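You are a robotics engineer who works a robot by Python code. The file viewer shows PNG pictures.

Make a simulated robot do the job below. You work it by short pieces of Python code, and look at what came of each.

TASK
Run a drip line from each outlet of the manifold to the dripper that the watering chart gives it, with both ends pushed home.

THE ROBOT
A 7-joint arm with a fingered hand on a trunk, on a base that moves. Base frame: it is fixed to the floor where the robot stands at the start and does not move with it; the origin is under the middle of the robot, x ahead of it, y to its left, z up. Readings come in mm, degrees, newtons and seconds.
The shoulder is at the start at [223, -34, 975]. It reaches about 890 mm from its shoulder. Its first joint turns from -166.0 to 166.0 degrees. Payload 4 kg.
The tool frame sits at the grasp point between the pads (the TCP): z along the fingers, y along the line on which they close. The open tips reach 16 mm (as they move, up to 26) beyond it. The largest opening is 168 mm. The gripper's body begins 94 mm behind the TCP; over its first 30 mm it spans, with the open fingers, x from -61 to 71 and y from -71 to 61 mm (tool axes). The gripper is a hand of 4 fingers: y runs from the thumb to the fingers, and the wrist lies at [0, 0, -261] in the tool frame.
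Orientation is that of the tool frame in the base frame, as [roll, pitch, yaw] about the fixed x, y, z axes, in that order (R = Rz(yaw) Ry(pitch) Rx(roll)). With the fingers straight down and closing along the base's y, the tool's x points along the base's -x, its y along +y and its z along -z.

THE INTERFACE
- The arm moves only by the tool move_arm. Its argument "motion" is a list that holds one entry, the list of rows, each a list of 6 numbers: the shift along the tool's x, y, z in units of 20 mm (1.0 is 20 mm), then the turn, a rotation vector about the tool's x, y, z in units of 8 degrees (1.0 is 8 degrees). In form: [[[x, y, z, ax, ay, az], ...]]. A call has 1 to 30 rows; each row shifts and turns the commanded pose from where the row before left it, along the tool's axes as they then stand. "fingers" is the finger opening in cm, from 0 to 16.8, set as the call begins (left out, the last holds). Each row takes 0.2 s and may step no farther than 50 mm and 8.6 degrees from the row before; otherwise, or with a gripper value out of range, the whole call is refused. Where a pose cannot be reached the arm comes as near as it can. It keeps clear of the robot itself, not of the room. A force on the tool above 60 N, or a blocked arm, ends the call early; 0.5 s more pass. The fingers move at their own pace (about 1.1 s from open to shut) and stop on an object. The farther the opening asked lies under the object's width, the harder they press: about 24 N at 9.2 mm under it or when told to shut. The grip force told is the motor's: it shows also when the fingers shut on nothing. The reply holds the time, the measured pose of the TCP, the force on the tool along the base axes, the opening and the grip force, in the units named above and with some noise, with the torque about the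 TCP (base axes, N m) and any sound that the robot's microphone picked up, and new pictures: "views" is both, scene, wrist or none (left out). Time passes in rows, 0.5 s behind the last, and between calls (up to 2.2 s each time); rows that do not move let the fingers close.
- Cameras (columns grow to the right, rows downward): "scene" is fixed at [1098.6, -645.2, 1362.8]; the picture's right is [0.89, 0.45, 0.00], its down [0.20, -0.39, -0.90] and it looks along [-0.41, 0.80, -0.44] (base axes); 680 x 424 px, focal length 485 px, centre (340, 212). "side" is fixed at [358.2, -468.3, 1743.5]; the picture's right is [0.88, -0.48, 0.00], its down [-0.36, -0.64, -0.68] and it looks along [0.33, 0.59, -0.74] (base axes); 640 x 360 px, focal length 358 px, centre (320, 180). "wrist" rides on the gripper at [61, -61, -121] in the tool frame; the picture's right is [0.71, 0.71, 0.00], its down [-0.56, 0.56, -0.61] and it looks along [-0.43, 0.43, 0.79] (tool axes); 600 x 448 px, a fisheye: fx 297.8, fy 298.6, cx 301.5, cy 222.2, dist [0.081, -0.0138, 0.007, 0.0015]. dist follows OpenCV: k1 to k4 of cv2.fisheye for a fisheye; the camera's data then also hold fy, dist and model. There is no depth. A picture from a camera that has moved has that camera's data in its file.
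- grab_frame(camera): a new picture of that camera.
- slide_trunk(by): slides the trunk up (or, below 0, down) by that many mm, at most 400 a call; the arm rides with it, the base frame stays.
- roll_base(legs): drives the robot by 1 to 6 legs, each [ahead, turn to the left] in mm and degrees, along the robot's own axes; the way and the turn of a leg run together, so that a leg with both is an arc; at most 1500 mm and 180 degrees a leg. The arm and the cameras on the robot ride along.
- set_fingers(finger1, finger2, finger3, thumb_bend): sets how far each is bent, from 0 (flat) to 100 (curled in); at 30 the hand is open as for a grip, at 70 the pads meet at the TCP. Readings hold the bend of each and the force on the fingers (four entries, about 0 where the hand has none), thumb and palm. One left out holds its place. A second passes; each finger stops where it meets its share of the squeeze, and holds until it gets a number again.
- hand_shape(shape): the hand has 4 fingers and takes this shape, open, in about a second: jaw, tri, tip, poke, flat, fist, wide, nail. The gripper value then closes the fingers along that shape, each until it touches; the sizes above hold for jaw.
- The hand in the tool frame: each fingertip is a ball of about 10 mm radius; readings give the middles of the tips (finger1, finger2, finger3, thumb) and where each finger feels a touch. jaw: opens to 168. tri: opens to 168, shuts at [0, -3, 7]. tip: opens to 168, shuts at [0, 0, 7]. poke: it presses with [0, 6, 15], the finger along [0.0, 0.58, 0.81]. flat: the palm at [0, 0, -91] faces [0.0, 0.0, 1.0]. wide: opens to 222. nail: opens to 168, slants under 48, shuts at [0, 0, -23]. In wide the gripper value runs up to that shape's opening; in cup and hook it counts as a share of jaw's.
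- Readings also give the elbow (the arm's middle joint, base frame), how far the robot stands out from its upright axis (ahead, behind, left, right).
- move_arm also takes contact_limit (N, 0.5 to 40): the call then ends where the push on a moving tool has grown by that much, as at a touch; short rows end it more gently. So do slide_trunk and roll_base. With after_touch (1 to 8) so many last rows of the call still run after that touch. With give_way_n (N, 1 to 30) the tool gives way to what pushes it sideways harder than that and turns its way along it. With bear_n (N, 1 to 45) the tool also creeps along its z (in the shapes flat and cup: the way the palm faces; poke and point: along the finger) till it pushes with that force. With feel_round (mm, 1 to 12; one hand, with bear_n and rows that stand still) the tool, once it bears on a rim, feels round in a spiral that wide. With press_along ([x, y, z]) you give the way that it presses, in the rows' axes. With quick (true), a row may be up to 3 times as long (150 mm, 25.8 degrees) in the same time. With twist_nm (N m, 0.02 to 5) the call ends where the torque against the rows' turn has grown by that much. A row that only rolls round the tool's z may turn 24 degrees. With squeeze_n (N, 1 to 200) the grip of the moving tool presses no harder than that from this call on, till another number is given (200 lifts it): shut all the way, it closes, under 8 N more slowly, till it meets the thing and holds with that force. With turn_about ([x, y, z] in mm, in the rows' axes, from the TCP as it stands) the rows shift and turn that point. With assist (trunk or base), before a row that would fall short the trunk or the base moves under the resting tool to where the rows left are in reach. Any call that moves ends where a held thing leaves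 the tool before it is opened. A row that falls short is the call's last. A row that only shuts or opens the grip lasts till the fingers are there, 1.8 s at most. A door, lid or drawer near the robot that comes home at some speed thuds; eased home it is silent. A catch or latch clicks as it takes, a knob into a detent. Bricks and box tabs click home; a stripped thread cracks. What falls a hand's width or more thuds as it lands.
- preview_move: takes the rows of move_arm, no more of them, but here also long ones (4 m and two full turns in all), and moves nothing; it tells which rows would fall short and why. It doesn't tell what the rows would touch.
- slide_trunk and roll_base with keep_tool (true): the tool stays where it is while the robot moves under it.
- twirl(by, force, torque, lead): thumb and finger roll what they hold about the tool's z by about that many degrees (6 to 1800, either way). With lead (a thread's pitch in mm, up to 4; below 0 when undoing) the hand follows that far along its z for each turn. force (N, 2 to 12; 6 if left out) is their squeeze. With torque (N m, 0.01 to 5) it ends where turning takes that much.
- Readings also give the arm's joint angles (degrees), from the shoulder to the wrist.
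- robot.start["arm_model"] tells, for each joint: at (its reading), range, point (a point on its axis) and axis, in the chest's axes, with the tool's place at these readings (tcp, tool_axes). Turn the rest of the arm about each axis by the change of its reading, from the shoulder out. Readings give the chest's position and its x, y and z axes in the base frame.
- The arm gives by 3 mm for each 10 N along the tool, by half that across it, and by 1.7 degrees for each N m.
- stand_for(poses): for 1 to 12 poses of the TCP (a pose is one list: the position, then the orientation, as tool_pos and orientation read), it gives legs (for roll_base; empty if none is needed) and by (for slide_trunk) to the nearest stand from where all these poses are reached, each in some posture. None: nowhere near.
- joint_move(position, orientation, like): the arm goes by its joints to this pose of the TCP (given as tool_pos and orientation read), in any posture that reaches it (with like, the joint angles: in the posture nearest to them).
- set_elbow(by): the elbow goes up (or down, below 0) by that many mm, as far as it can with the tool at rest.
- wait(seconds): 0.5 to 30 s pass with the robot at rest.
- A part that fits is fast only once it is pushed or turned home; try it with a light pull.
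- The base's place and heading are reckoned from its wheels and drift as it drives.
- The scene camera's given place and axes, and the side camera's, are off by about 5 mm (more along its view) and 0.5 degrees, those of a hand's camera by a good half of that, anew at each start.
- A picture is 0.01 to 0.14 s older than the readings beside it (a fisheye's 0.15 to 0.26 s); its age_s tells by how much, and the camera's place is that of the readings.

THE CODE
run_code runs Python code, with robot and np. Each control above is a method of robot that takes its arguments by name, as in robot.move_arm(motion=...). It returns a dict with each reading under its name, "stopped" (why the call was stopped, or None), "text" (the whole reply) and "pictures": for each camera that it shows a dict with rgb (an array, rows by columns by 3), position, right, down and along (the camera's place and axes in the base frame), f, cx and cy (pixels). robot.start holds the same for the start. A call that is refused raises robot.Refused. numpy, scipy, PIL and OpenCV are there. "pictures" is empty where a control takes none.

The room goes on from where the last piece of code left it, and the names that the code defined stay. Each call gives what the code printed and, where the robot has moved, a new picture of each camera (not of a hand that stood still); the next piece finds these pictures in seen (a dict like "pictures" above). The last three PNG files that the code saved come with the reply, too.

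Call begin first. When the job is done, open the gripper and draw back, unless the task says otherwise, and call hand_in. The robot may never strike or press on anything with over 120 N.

Request:
begin()

```text
The code runs in /workdir/runs/start0.
time: 0.0
tool_pos: [352.8, 158.3, 1211.7]
orientation: [-180.0, 0.0, -179.9]
contact_force: [0.0, -0.5, 0.1]
moment: [0.0, 0.0, 0.01]
gripper_width: 167.8
grip_force: 0.0
shape: jaw
bend: [30.0, 30.0, 30.0, 30.0]
finger forces: [0.0, 0.0, 0.0, 0.0, 0.1, 0.0]
fingertips: [[93.1, -0.4, 6.8], [0.2, 93.7, 7.2], [-92.6, 0.0, 7.0], [1.3, -92.8, 6.8]]
joint angles: [11.7, -67.4, -10.7, 75.8, 0.0, 114.8, -34.3]
elbow: [215.0, -43.3, 1318.8]
trunk travel left (down, up): [-539.0, 51.0]
robot x, y, heading: [-0.8, 0.3, -0.2]
stands out: [458.0, 255.0, 267.0, 267.0]
chest position: [-0.1, -0.1, 1055.2]
chest axes: [[1.0, 0.0, 0.0], [0.0, 1.0, -0.0001], [0.0, 0.0001, 1.0]]
at 0 s; pictures: scene, wrist, side
```

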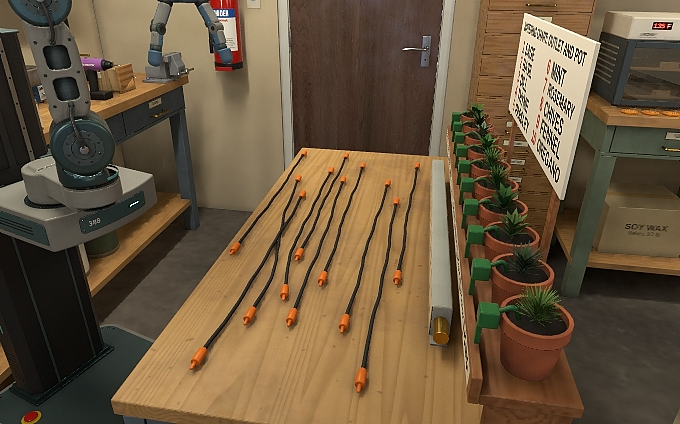

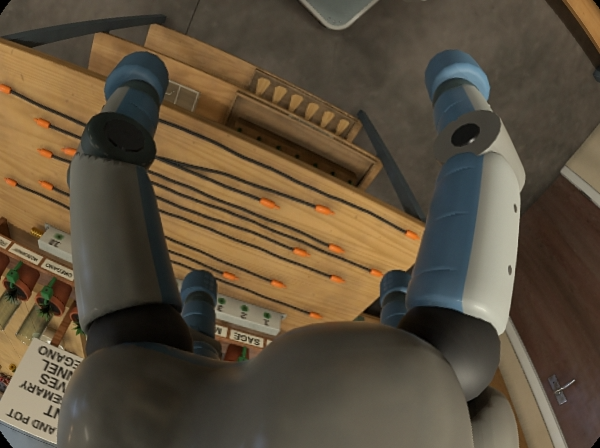

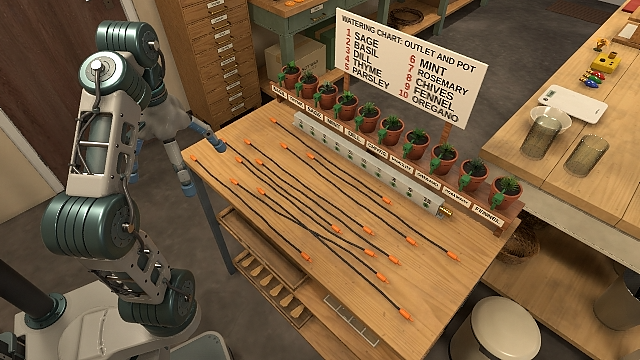

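```python
from PIL import Image
import cv2, json
s=robot.start
print({k:v for k,v in s.items() if k not in('pictures','text')})
for c,p in s['pictures'].items():
    print(c,{k:v for k,v in p.items() if k!='rgb'})
def sv(p,name,box=None,sc=2):
    im=Image.fromarray(p['rgb'] if isinstance(p,dict) else p)
    if box: im=im.crop(box)
    im=im.resize((int(im.width*sc),int(im.height*sc)),Image.LANCZOS); im.save(name)
sv(s['pictures']['side'],'a.png',(170,0,560,340),4)
sv(s['pictures']['scene'],'b.png',(100,0,620,424),3)
sv(s['pictures']['wrist'],'c.png',None,2)
```

```text
{'stopped': None, 'time': 0.0, 'tool_pos': [352.8, 158.3, 1211.7], 'orientation': [-180.0, 0.0, -179.9], 'contact_force': [0.0, -0.5, 0.1], 'moment': [0.0, 0.0, 0.01], 'gripper_width': 167.8, 'grip_force': 0.0, 'shape': 'jaw', 'bend': [30.0, 30.0, 30.0, 30.0], 'finger forces': [0.0, 0.0, 0.0, 0.0, 0.1, 0.0], 'fingertips': [[93.1, -0.4, 6.8], [0.2, 93.7, 7.2], [-92.6, 0.0, 7.0], [1.3, -92.8, 6.8]], 'joint angles': [11.7, -67.4, -10.7, 75.8, 0.0, 114.8, -34.3], 'elbow': [215.0, -43.3, 1318.8], 'trunk travel left (down, up)': [-539.0, 51.0], 'robot x, y, heading': [-0.8, 0.3, -0.2], 'stands out': [458.0, 255.0, 267.0, 267.0], 'chest position': [-0.1, -0.1, 1055.2], 'chest axes': [[1.0, 0.0, 0.0], [0.0, 1.0, -0.0001], [0.0, 0.0001, 1.0]], 'arm_model': {'at': [11.72, -67.39, -10.69, 75.84, 0.01, 114.85, -34.34], 'range': [[-164.0, 164.0], [-135.0, 135.0], [-84.0, 118.0], [2.0, 147.0], [-84.0, 84.0], [-115.0, 115.0], [-172.0, 172.0]], 'point': [[60.0, -0.1, -159.7], [222.5, -33.8, -79.7], [222.5, -33.8, 0.1], [215.0, -44.8, 264.5], [314.8, 101.2, 386.0], [353.1, 157.3, 417.4], [353.1, 157.3, 347.4]], 'axis': [[0.0, 0.0001, -1.0], [0.0, 0.0001, -1.0], [-0.8258, 0.564, 0.0], [-0.8258, 0.564, 0.0], [0.237, 0.3471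, -0.9074], [-0.8257, 0.564, 0.0001], [0.0, 0.0001, -1.0]], 'slides': [False, False, False, False, False, False, False], 'tcp': [353.1, 157.4, 156.7], 'tool_axes': [[-1.0, -0.0001, 0.0], [-0.0001, 1.0, 0.0001], [0.0, 0.0001, -1.0]]}}
scene {'position': array([1098.6, -645.2, 1362.8]), 'right': array([0.8907, 0.4546, 0.    ]), 'down': array([ 0.2012, -0.3942, -0.8967]), 'along': array([-0.4076,  0.7987, -0.4426]), 'f': 484.6, 'cx': 340.0, 'cy': 212.0, 'age_s': 0.088}
wrist {'position': array([ 291.9,   96.9, 1332.1]), 'right': array([-0.7067,  0.7075, -0.0016]), 'down': array([0.558 , 0.5587, 0.6136]), 'along': array([ 0.4351,  0.4327, -0.7896]), 'f': 297.8, 'cx': 301.5, 'cy': 222.2, 'fy': 298.6, 'dist': array([ 0.081 , -0.0138,  0.007 ,  0.0015]), 'model': 'fisheye', 'age_s': 0.256}
side {'position': array([ 358.2, -468.3, 1743.5]), 'right': array([ 0.8754, -0.4833,  0.    ]), 'down': array([-0.3556, -0.644 , -0.6774]), 'along': array([ 0.3274,  0.593 , -0.7357]), 'f': 357.6, 'cx': 320.0, 'cy': 180.0, 'age_s': 0.105}
at 0 s; pictures: a.png, b.png, c.png
```

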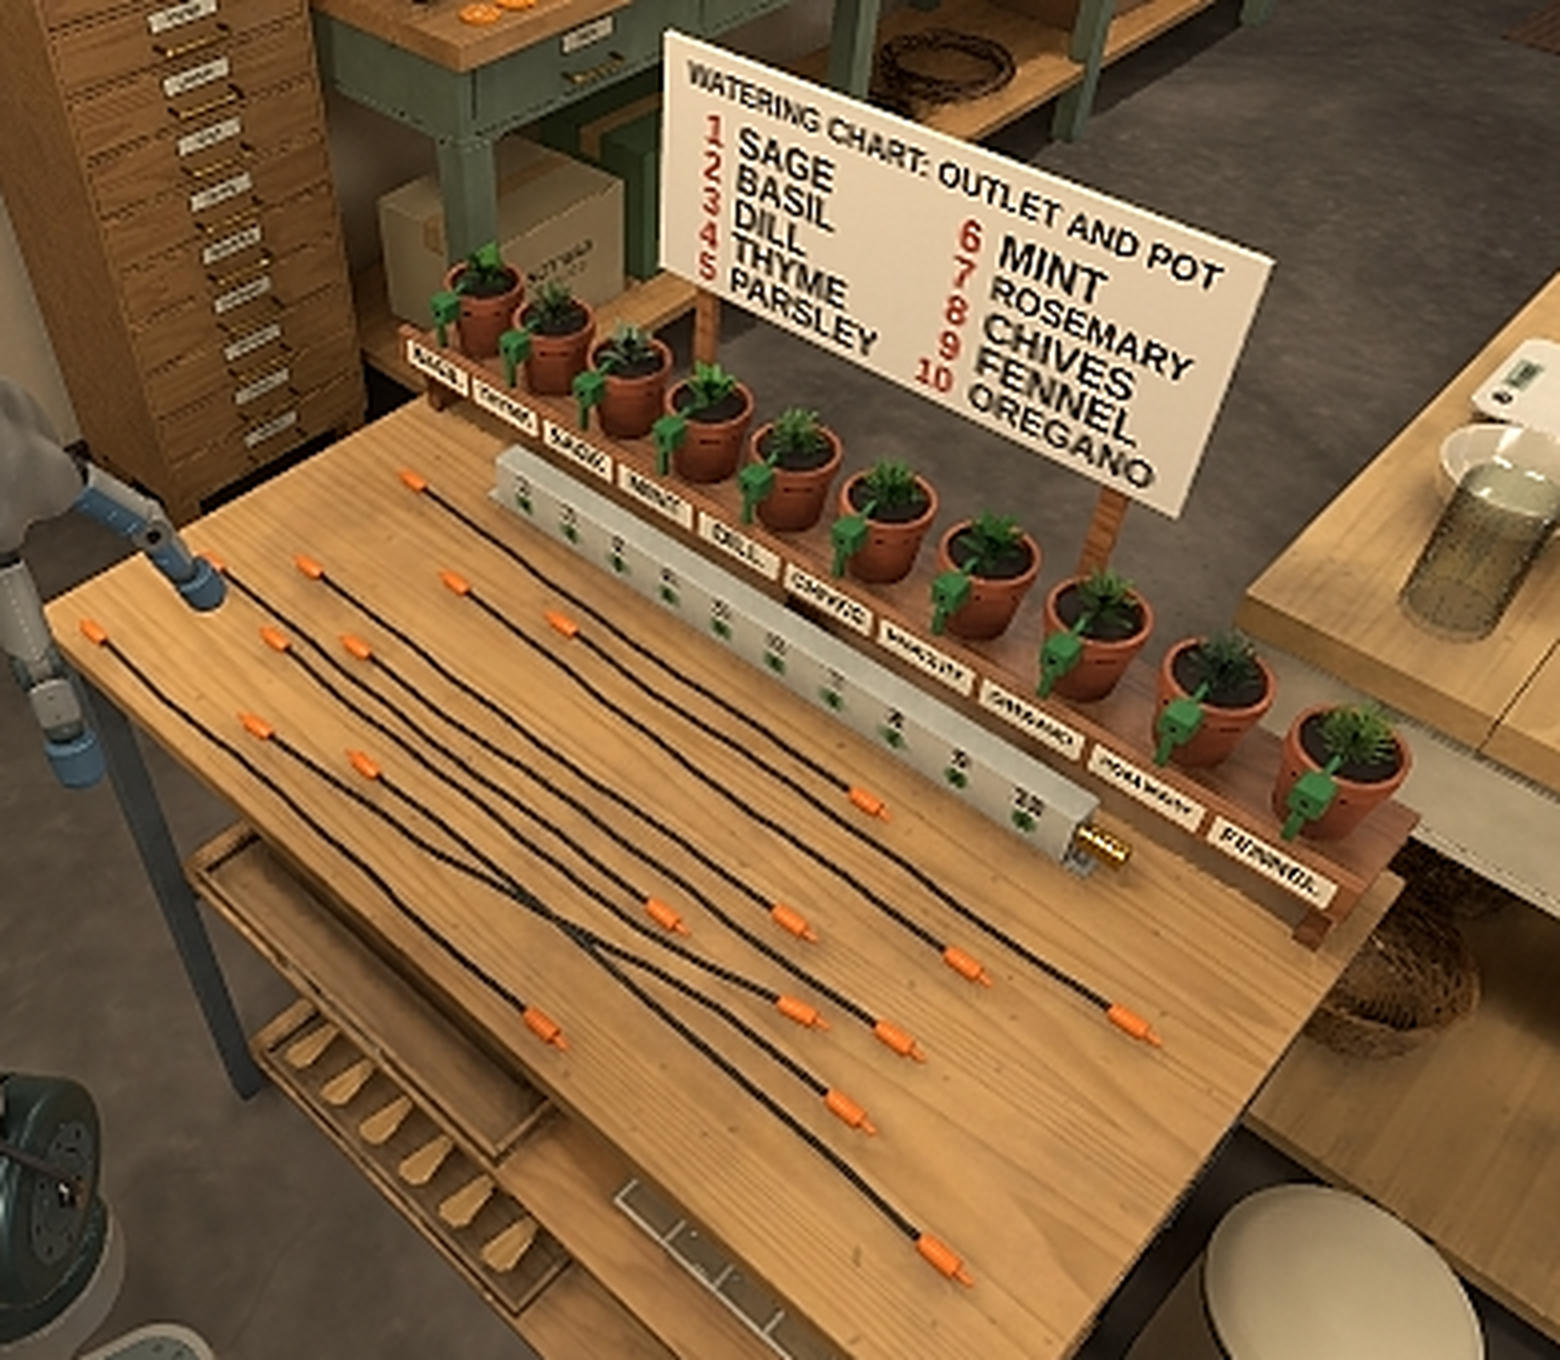

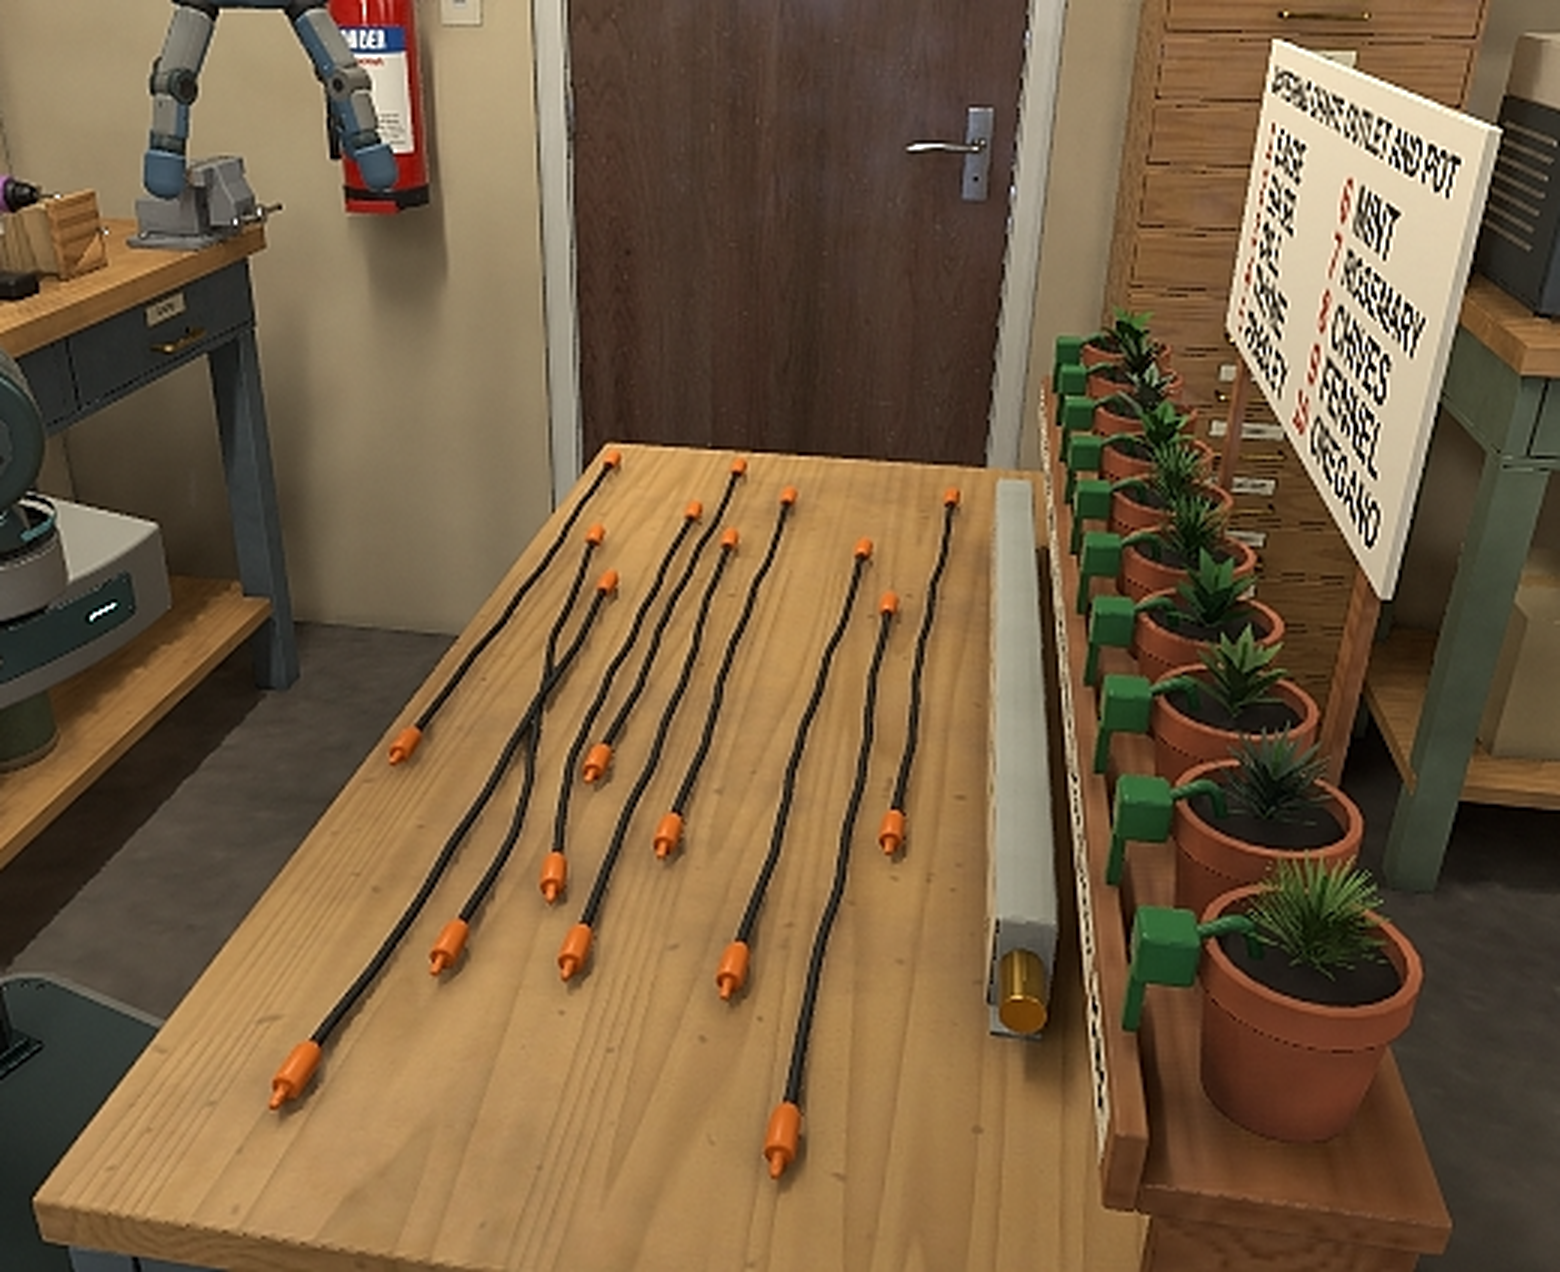

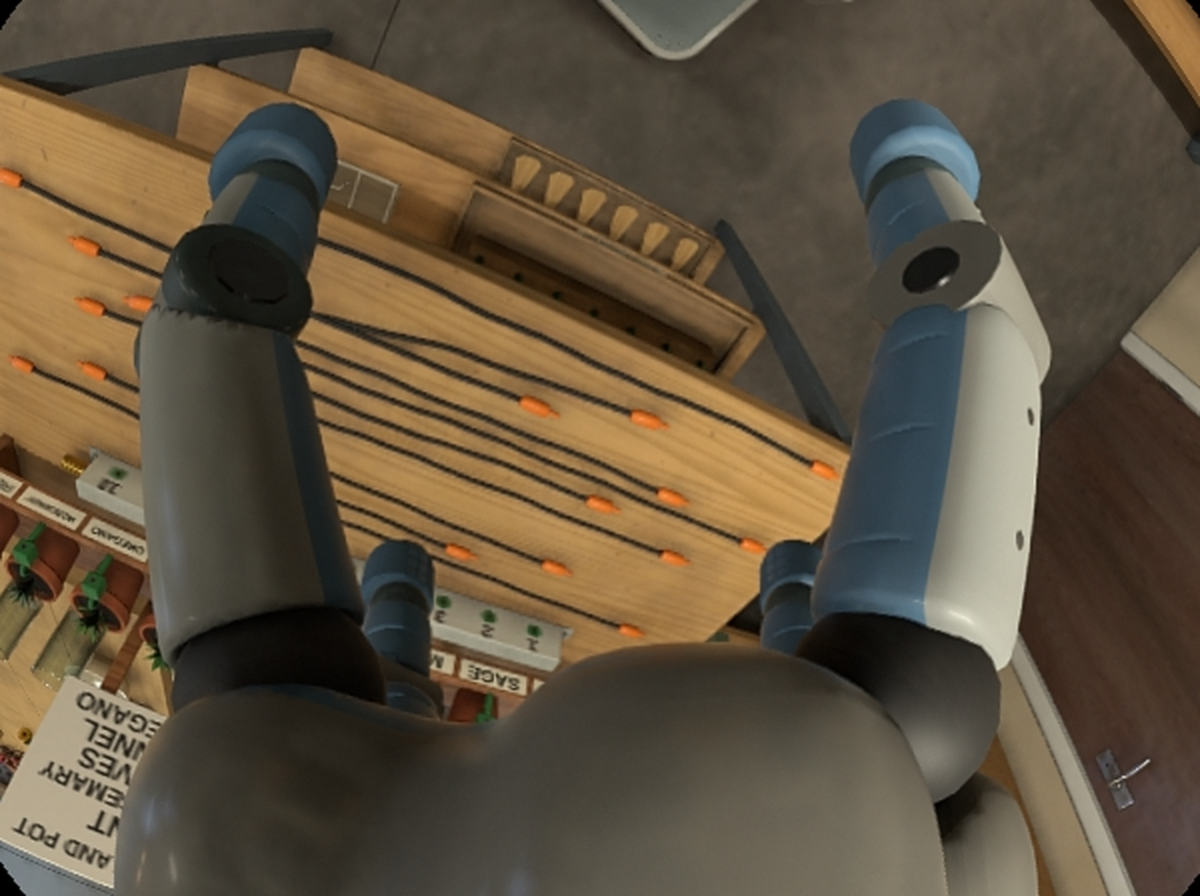

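```python
from scipy.spatial.transform import Rotation as Rot
np.set_printoptions(precision=1,suppress=True,linewidth=150)
def camR(p): return np.array([p['right'],p['down'],p['along']],float)
def ray(p,u,v):
    if p.get('model')=='fisheye':
        x=(u-p['cx'])/p['f']; y=(v-p['cy'])/p['fy']; td=np.hypot(x,y); k=p['dist']; t=td
        for _ in range(20):
            f=t*(1+k[0]*t**2+k[1]*t**4+k[2]*t**6+k[3]*t**8)-td
            t-=f/(1+3*k[0]*t**2+5*k[1]*t**4+7*k[2]*t**6+9*k[3]*t**8)
        d=np.array([x/td*np.sin(t),y/td*np.sin(t),np.cos(t)]) if td>1e-9 else np.array([0,0,1.])
    else:
        d=np.array([(u-p['cx'])/p['f'],(v-p['cy'])/p['f'],1.])
    d=camR(p).T@d
    return np.array(p['position'],float),d/np.linalg.norm(d)
def proj(p,X):
    X=np.asarray(X,float); c=(X-p['position'])@camR(p).T
    if p.get('model')=='fisheye':
        r=np.hypot(c[...,0],c[...,1])+1e-12; t=np.arctan2(r,c[...,2]); k=p['dist']
        td=t*(1+k[0]*t**2+k[1]*t**4+k[2]*t**6+k[3]*t**8)
        return np.stack([p['cx']+p['f']*td*c[...,0]/r,p['cy']+p['fy']*td*c[...,1]/r],-1)
    return np.stack([p['cx']+p['f']*c[...,0]/c[...,2],p['cy']+p['f']*c[...,1]/c[...,2]],-1)
def tri(rays):
    A=np.zeros((3,3));b=np.zeros(3)
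    for o,d in rays:
        M=np.eye(3)-np.outer(d,d);A+=M;b+=M@o
    X=np.linalg.solve(A,b)
    return X,np.array([np.linalg.norm(np.cross(X-o,d)) for o,d in rays])
def onz(p,u,v,z):
    o,d=ray(p,u,v); return o+d*(z-o[2])/d[2]
S0=s['pictures']['side'];C0=s['pictures']['scene'];W0=s['pictures']['wrist']
sd=lambda u,v:ray(S0,170+u/4-.5,v/4-.5)
sc=lambda u,v:ray(C0,100+u/3-.5,v/3-.5)
L=[((93,632),(611,461),(543,1026),(404,745)),((255,727),(595,535),(847,1108),(448,947)),((365,765),(607,582),(940,1257),(296,1072)),
((275,640),(693,513),(800,1012),(553,872)),((210,562),(738,466),(665,915),(597,762)),((355,647),(730,540),(897,1040),(574,950)),
((310,568),(788,496),(790,922),(668,835)),((456,583),(863,550),(965,964),(732,968)),((562,624),(888,604),(1132,1023),(782,1135)),((413,481),(952,497),(867,802),(892,830))]
for i,l in enumerate(L):
    a=tri([sd(*l[0]),sc(*l[1])]);b=tri([sd(*l[2]),sc(*l[3])])
    print(i+1,a,b,np.linalg.norm(a[0]-b[0]))
D=[((445,305),(1067,350)),((515,345),(1072,378)),((590,385),(1077,412)),((670,430),(1084,452)),((757,478),(1092,497)),((850,531),(1100,553)),((950,589),(1112,620)),((1060,650),(1125,702)),((1180,717),(1143,806)),((1312,792),(1167,945))]
for d in D: print(tri([sd(*d[0]),sc(*d[1])]))
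print('brass',tri([sd(1122,853),sc(1023,1012)]))
print('corner',tri([sd(45,610),sc(607,444)]))
print('chart',tri([sd(668,32),sc(1275,40)]),tri([sd(1272,262),sc(1495,128)]),tri([sd(1175,517),sc(1385,598)]))
```

```text
1 (array([400.5, 500.6, 899.8]), array([8.6, 8.6])) (array([560.6, -20. , 897.9]), array([9.1, 9.1])) 544.6604141815708
2 (array([484.3, 333.1, 898.3]), array([7.6, 7.6])) (array([ 704.9, -167. ,  894.1]), array([10.2, 10.2])) 546.6283555861179
3 (array([545.1, 252.4, 899.2]), array([7.9, 7.9])) (array([ 698., -273.,  894.]), array([9.5, 9.5])) 547.2100764170164
4 (array([532.5, 420.4, 897.1]), array([8.2, 8.2])) (array([718.5, -92.2, 896.2]), array([8., 8.])) 545.2853834238185
5 (array([516.4, 541. , 899.8]), array([7.4, 7.4])) (array([678.5,  19.9, 896. ]), array([8.4, 8.4])) 545.8015920309285
6 (array([588.8, 381.3, 896.1]), array([8., 8.])) (array([ 763.5, -141.1,  893.9]), array([8.8, 8.8])) 550.7946107372178
7 (array([591.6, 491.9, 898.7]), array([7.4, 7.4])) (array([754.7, -26.4, 892.6]), array([8.4, 8.4])) 543.3404852140288
8 (array([697.1, 413.7, 895.6]), array([8.1, 8.1])) (array([ 841.2, -115.2,  892.6]), array([9., 9.])) 548.1963446774282
9 (array([754.5, 322.8, 895.4]), array([7.9, 7.9])) (array([ 911. , -206.2,  892.2]), array([8.5, 8.5])) 551.6873895868434
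10 (array([722.6, 565.1, 895.8]), array([7.5, 7.5])) (array([868. ,  37.8, 892.3]), array([8.2, 8.2])) 547.0550527798508
(array([ 797.3,  631.2, 1025.9]), array([7.7, 7.7]))
(array([ 825. ,  541.4, 1026.3]), array([6.7, 6.7]))
(array([ 852.9,  453. , 1026.5]), array([7.6, 7.6]))
(array([ 881.1,  365.2, 1025.2]), array([7.6, 7.6]))
(array([ 909.3,  275.9, 1025.5]), array([7.3, 7.3]))
(array([ 936.9,  186.7, 1024.3]), array([7.5, 7.5]))
(array([ 965.2,   98.4, 1022.5]), array([6.8, 6.8]))
(array([ 993.4,    8.7, 1022.2]), array([7.1, 7.1]))
(array([1022. ,  -80.9, 1021.5]), array([7., 7.]))
(array([1051.2, -171.4, 1019.8]), array([6.9, 6.9]))
brass (array([ 987.2, -104.2,  913.4]), array([9.5, 9.5]))
corner (array([371. , 544. , 900.7]), array([10.3, 10.3]))
chart (array([ 948. ,  498.1, 1291.5]), array([3.9, 3.9])) (array([1097.3,   30. , 1291.4]), array([2.4, 2.4])) (array([1096.8,   29.8, 1090.1]), array([5.2, 5.2]))
at 0 s; pictures: none, as the robot has not moved
```

```python
import time
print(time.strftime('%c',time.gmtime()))
def brief(r): print({k:r[k] for k in('stopped','time','tool_pos','orientation','contact_force','gripper_width','grip_force','bend','fingertips') if k in r})
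Z=[[[0]*6]]
r=robot.hand_shape(shape='tip');brief(r)
r=robot.move_arm(motion=[[[0]*6]*5],fingers=1.5,views='both');brief(r); print(r['text'])
sv(r['pictures']['wrist'],'a.png',None,1.5); sv(r['pictures']['scene'],'b.png',(100,0,300,150),4)
r=robot.hand_shape(shape='nail');brief(r)
r=robot.move_arm(motion=[[[0]*6]*5],fingers=1.5,views='both');brief(r)
sv(r['pictures']['scene'],'c.png',(100,0,300,150),4)
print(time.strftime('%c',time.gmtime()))
```

```text
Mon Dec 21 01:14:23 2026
{'stopped': None, 'time': 0.9, 'tool_pos': [352.8, 158.4, 1211.7], 'orientation': [-180.0, 0.0, -179.9], 'contact_force': [-0.4, 0.4, -0.1], 'gripper_width': 167.8, 'grip_force': 0.1, 'bend': [7.0, 30.0, 7.0, 30.0], 'fingertips': [[121.2, 0.0, -9.1], [0.2, 93.7, 7.2], [-121.0, 0.7, -10.0], [1.3, -92.8, 6.8]]}
{'stopped': None, 'time': 4.2, 'tool_pos': [352.8, 158.4, 1211.7], 'orientation': [-180.0, 0.0, -179.9], 'contact_force': [-0.2, -0.8, 0.5], 'gripper_width': 14.9, 'grip_force': 0.0, 'bend': [5.0, 66.0, 5.0, 66.0], 'fingertips': [[124.3, 0.8, -13.3], [-0.7, 16.8, 7.0], [-123.8, 0.4, -13.4], [0.3, -17.0, 7.4]]}
time: 4.2
tool_pos: [352.8, 158.4, 1211.7]
orientation: [-180.0, 0.0, -179.9]
contact_force: [-0.2, -0.8, 0.5]
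mean force: [0.09, -0.03, 0.04]
moment: [0.02, 0.01, 0.01]
gripper_width: 14.9
grip_force: 0.0
shape: tip
bend: [5.0, 66.0, 5.0, 66.0]
finger forces: [0.1, 0.0, 0.0, 0.0, 0.0, 0.0]
fingertips: [[124.3, 0.8, -13.3], [-0.7, 16.8, 7.0], [-123.8, 0.4, -13.4], [0.3, -17.0, 7.4]]
joint angles: [11.7, -67.4, -10.7, 75.8, 0.0, 114.8, -34.3]
elbow: [215.0, -43.3, 1318.8]
joints allow a turn about the tool's z of: [210.0, -140.0]
trunk travel left (down, up): [-539.0, 51.0]
robot x, y, heading: [-0.8, 0.3, -0.2]
stands out: [491.0, 255.0, 267.0, 267.0]
chest position: [-0.1, -0.1, 1055.1]
chest axes: [[1.0, 0.0, 0.0], [0.0, 1.0, -0.0001], [0.0, 0.0001, 1.0]]
{'stopped': None, 'time': 5.2, 'tool_pos': [352.8, 158.3, 1211.7], 'orientation': [-180.0, 0.0, -179.9], 'contact_force': [-0.2, 1.3, -0.2], 'gripper_width': 166.2, 'grip_force': 0.1, 'bend': [5.0, 31.0, 5.0, 30.0], 'fingertips': [[124.3, 0.8, -13.3], [-0.2, 90.4, 6.7], [-123.8, 0.4, -13.4], [0.2, -91.8, 7.2]]}
{'stopped': None, 'time': 8.7, 'tool_pos': [352.8, 158.4, 1211.7], 'orientation': [-180.0, 0.0, -179.9], 'contact_force': [1.0, -0.3, -0.2], 'gripper_width': 15.4, 'grip_force': 0.1, 'bend': [5.0, 74.0, 5.0, 52.0], 'fingertips': [[123.7, 0.1, -12.0], [-0.5, 16.8, -23.4], [-123.8, 0.3, -12.3], [0.5, -17.3, -24.2]]}
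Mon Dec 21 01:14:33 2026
at 9 s; pictures: scene, wrist, side, a.png, b.png, c.png
```

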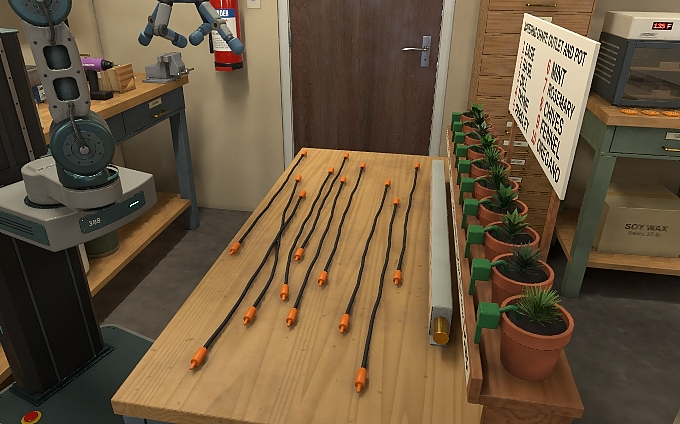

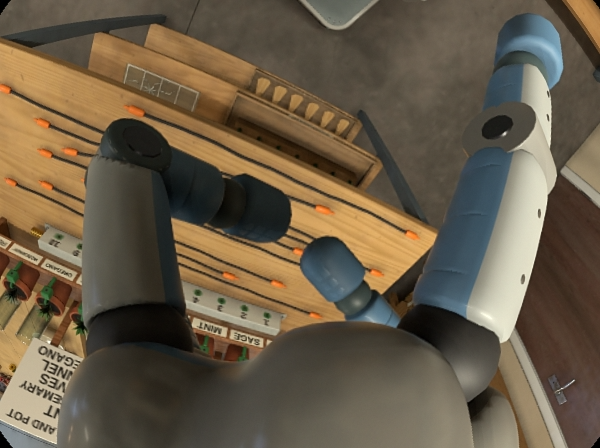

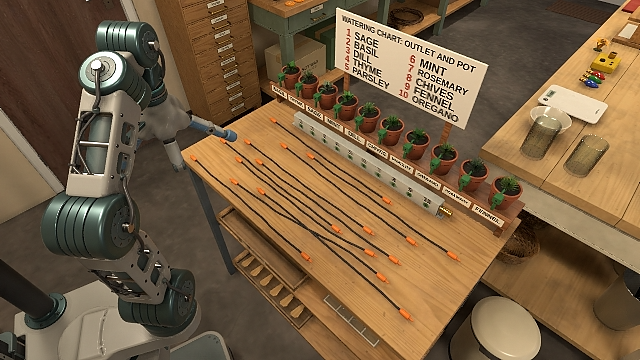

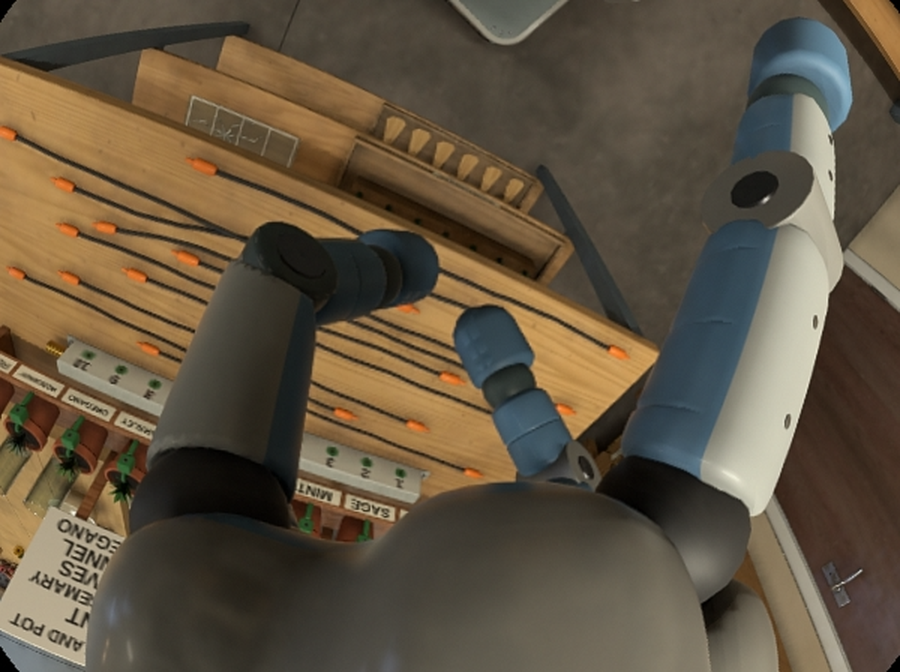

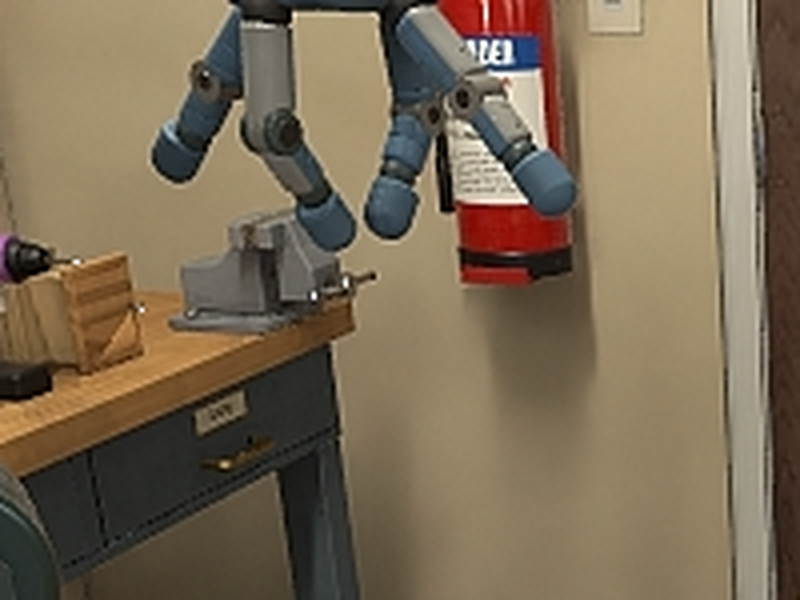

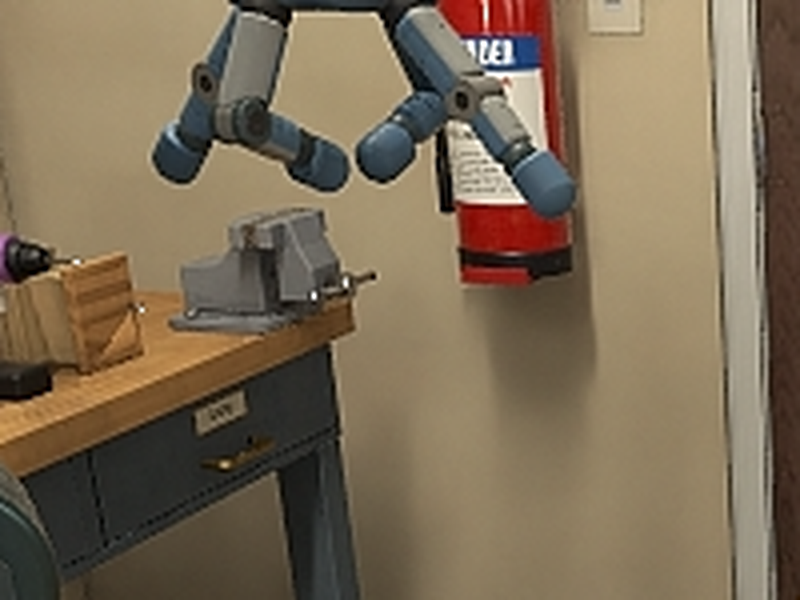

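```python
r=robot.hand_shape(shape='tip')
for b in (0,50,80,100):
    r=robot.set_fingers(finger1=b,finger3=b); r=robot.wait(seconds=0.7); print(b,r['bend'],r['fingertips'],r['finger forces'])
p=robot.grab_frame(camera='scene'); print(type(p),p.keys())
sv(p['pictures']['scene'],'a.png',(100,0,300,150),4)
r=robot.set_fingers(finger2=66,thumb_bend=66); r=robot.wait(seconds=0.7); print(r['text'])
p=robot.grab_frame(camera='scene')
sv(p['pictures']['scene'],'b.png',(100,0,300,150),4)
```

```text
0 [0.0, 30.0, 0.0, 30.0] [[125.8, 0.2, -15.0], [-0.1, 94.4, 7.3], [-126.2, -0.1, -15.2], [-0.5, -92.6, 7.0]] [0.0, 0.0, 0.0, 0.0, 0.0, 0.0]
50 [35.0, 30.0, 35.0, 30.0] [[82.6, -0.7, 9.4], [-0.1, 94.4, 7.3], [-83.0, -0.2, 9.8], [-0.5, -92.6, 7.0]] [0.1, 0.1, 0.0, 0.1, 0.0, 0.1]
80 [71.0, 30.0, 71.0, 30.0] [[10.1, 0.2, 1.6], [-0.1, 94.4, 7.3], [-10.2, -0.1, 2.3], [-0.5, -92.6, 7.0]] [0.0, 0.1, 0.0, 0.0, 0.1, 0.0]
100 [72.0, 30.0, 72.0, 30.0] [[7.1, 0.7, 0.9], [-0.1, 94.4, 7.3], [-7.4, 0.1, 1.2], [-0.5, -92.6, 7.0]] [0.0, 0.1, 0.0, 0.0, 0.1, 0.1]
<class 'dict'> dict_keys(['stopped', 'text', 'taken', 'pictures'])
time: 18.8
tool_pos: [352.8, 158.4, 1211.7]
orientation: [-180.0, 0.0, -179.9]
contact_force: [0.2, -0.5, -0.5]
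mean force: [0.01, 0.12, 0.01]
moment: [0.02, 0.01, -0.04]
gripper_width: 5.2
grip_force: 0.0
shape: fingers
bend: [72.0, 63.0, 72.0, 66.0]
finger forces: [0.0, 0.0, 0.0, 0.1, 0.1, 0.0]
fingertips: [[7.1, 0.7, 0.9], [0.2, 21.7, 9.5], [-7.4, 0.1, 1.2], [0.0, -18.1, 7.6]]
joint angles: [11.7, -67.4, -10.7, 75.8, 0.0, 114.8, -34.3]
elbow: [215.0, -43.3, 1318.8]
trunk travel left (down, up): [-539.0, 51.0]
robot x, y, heading: [-0.8, 0.3, -0.2]
stands out: [418.0, 255.0, 267.0, 267.0]
chest position: [-0.1, -0.1, 1055.1]
chest axes: [[1.0, 0.0, 0.0], [0.0, 1.0, -0.0001], [0.0, 0.0001, 1.0]]
at 19 s; pictures: scene, wrist, side, a.png, b.png
```

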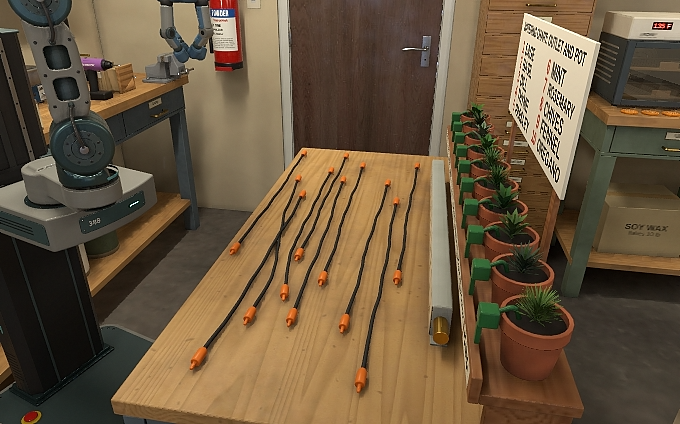

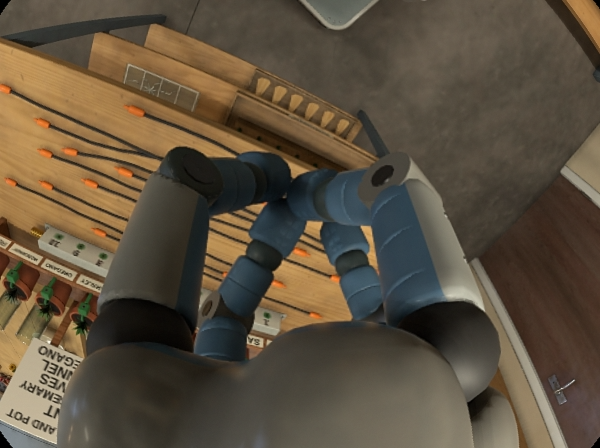

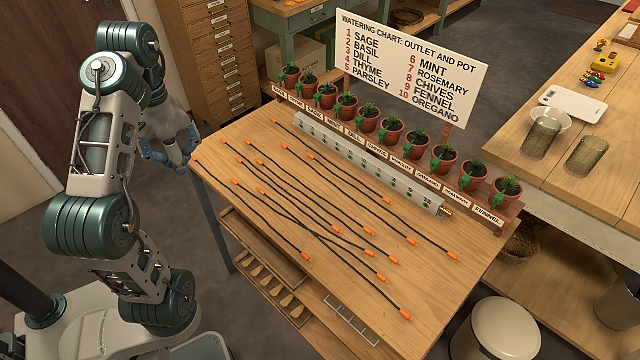

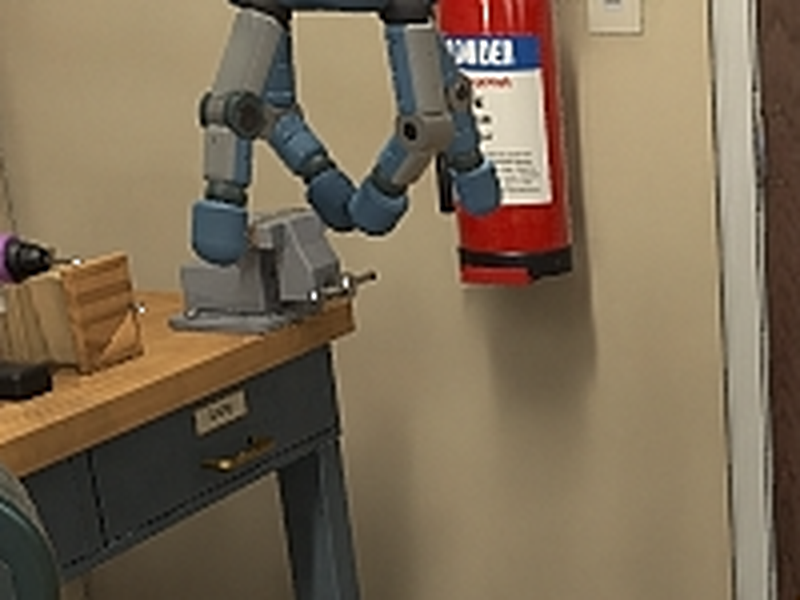

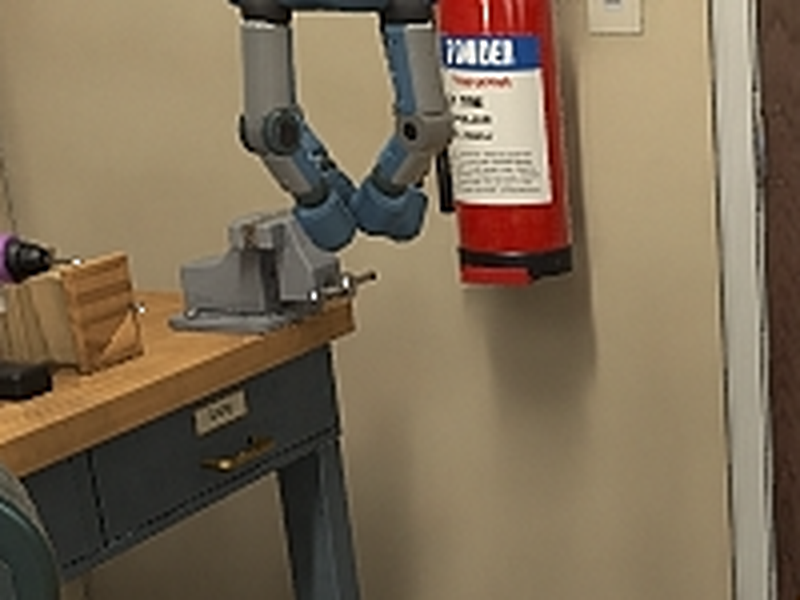

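```python
def sf(n=1,**k):
    r=robot.set_fingers(**k); r=robot.wait(seconds=n); print(k,r['bend'],r['fingertips'],r['finger forces']); return r
ims=[]
def snap():
    p=robot.grab_frame(camera='scene')['pictures']['scene']; ims.append(p['rgb'][:110,130:270])
r=robot.hand_shape(shape='tip'); robot.wait(seconds=1)
sf(finger1=0,finger3=70,finger2=30,thumb_bend=30);snap()
sf(finger3=80);snap()
sf(finger3=90);snap()
sf(finger3=100);snap()
sf(finger2=66,thumb_bend=66);snap()
sv(robot.grab_frame(camera='wrist')['pictures']['wrist'],'b.png',None,1.5)
sf(finger2=30,thumb_bend=30)
sf(finger1=100);snap()
sf(finger2=66,thumb_bend=66);snap()
sv(robot.grab_frame(camera='wrist')['pictures']['wrist'],'c.png',None,1.5)
r=robot.hand_shape(shape='tri'); robot.wait(seconds=1)
r=robot.move_arm(motion=[[[0]*6]*8],fingers=1.5);brief(r);snap()
sv(np.vstack([np.hstack(ims[:4]),np.hstack(ims[4:])]),'a.png',None,2.8)
```

```text
{'finger1': 0, 'finger3': 70, 'finger2': 30, 'thumb_bend': 30} [0.0, 30.0, 52.0, 30.0] [[128.7, 0.0, -18.1], [-0.4, 94.0, 7.0], [-43.0, 0.0, 16.3], [-0.6, -93.5, 7.5]] [0.0, 0.0, 0.0, 0.0, 0.0, 0.1]
{'finger3': 80} [0.0, 30.0, 80.0, 30.0] [[128.7, 0.0, -18.1], [-0.4, 94.0, 7.0], [8.6, 0.1, -9.7], [-0.6, -93.5, 7.5]] [0.1, 0.0, 0.1, 0.0, 0.0, 0.0]
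{'finger3': 90} [0.0, 30.0, 90.0, 30.0] [[128.7, 0.0, -18.1], [-0.4, 94.0, 7.0], [20.1, 0.3, -29.5], [-0.6, -93.5, 7.5]] [0.1, 0.0, 0.0, 0.1, 0.1, 0.0]
{'finger3': 100} [0.0, 30.0, 100.0, 30.0] [[128.7, 0.0, -18.1], [-0.4, 94.0, 7.0], [23.3, 0.1, -51.9], [-0.6, -93.5, 7.5]] [0.0, 0.0, 0.1, 0.0, 0.1, 0.0]
{'finger2': 66, 'thumb_bend': 66} [0.0, 64.0, 100.0, 66.0] [[128.7, 0.0, -18.1], [0.0, 19.1, 7.8], [23.3, 0.1, -51.9], [0.7, -17.9, 6.6]] [0.0, 0.0, 0.1, 0.1, 0.1, 0.0]
{'finger2': 30, 'thumb_bend': 30} [0.0, 30.0, 100.0, 30.0] [[128.7, 0.0, -18.1], [-0.2, 92.9, 6.4], [23.3, 0.1, -51.9], [0.6, -93.2, 6.6]] [0.1, 0.1, 0.0, 0.0, 0.1, 0.0]
{'finger1': 100} [50.0, 30.0, 100.0, 30.0] [[48.4, 0.2, 15.7], [-0.2, 92.9, 6.4], [23.3, 0.1, -51.9], [0.6, -93.2, 6.6]] [0.0, 0.0, 0.0, 0.1, 0.0, 0.1]
{'finger2': 66, 'thumb_bend': 66} [84.0, 66.0, 100.0, 66.0] [[-15.4, 0.6, -16.4], [0.0, 18.3, 6.9], [20.5, 0.3, -53.2], [0.3, -18.1, 6.9]] [0.0, 0.1, 0.0, 0.0, 0.0, 0.0]
{'stopped': None, 'time': 44.6, 'tool_pos': [352.8, 158.4, 1211.7], 'orientation': [-180.0, 0.0, -179.9], 'contact_force': [-0.6, -0.2, 1.0], 'gripper_width': 15.2, 'grip_force': 0.1, 'bend': [67.0, 66.0, 67.0, 66.0], 'fingertips': [[17.1, -0.1, 8.1], [-0.4, 17.2, 6.3], [-16.6, 0.1, 6.1], [0.2, -16.9, 7.6]]}
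at 45 s; pictures: scene, wrist, side, b.png, c.png, a.png
```

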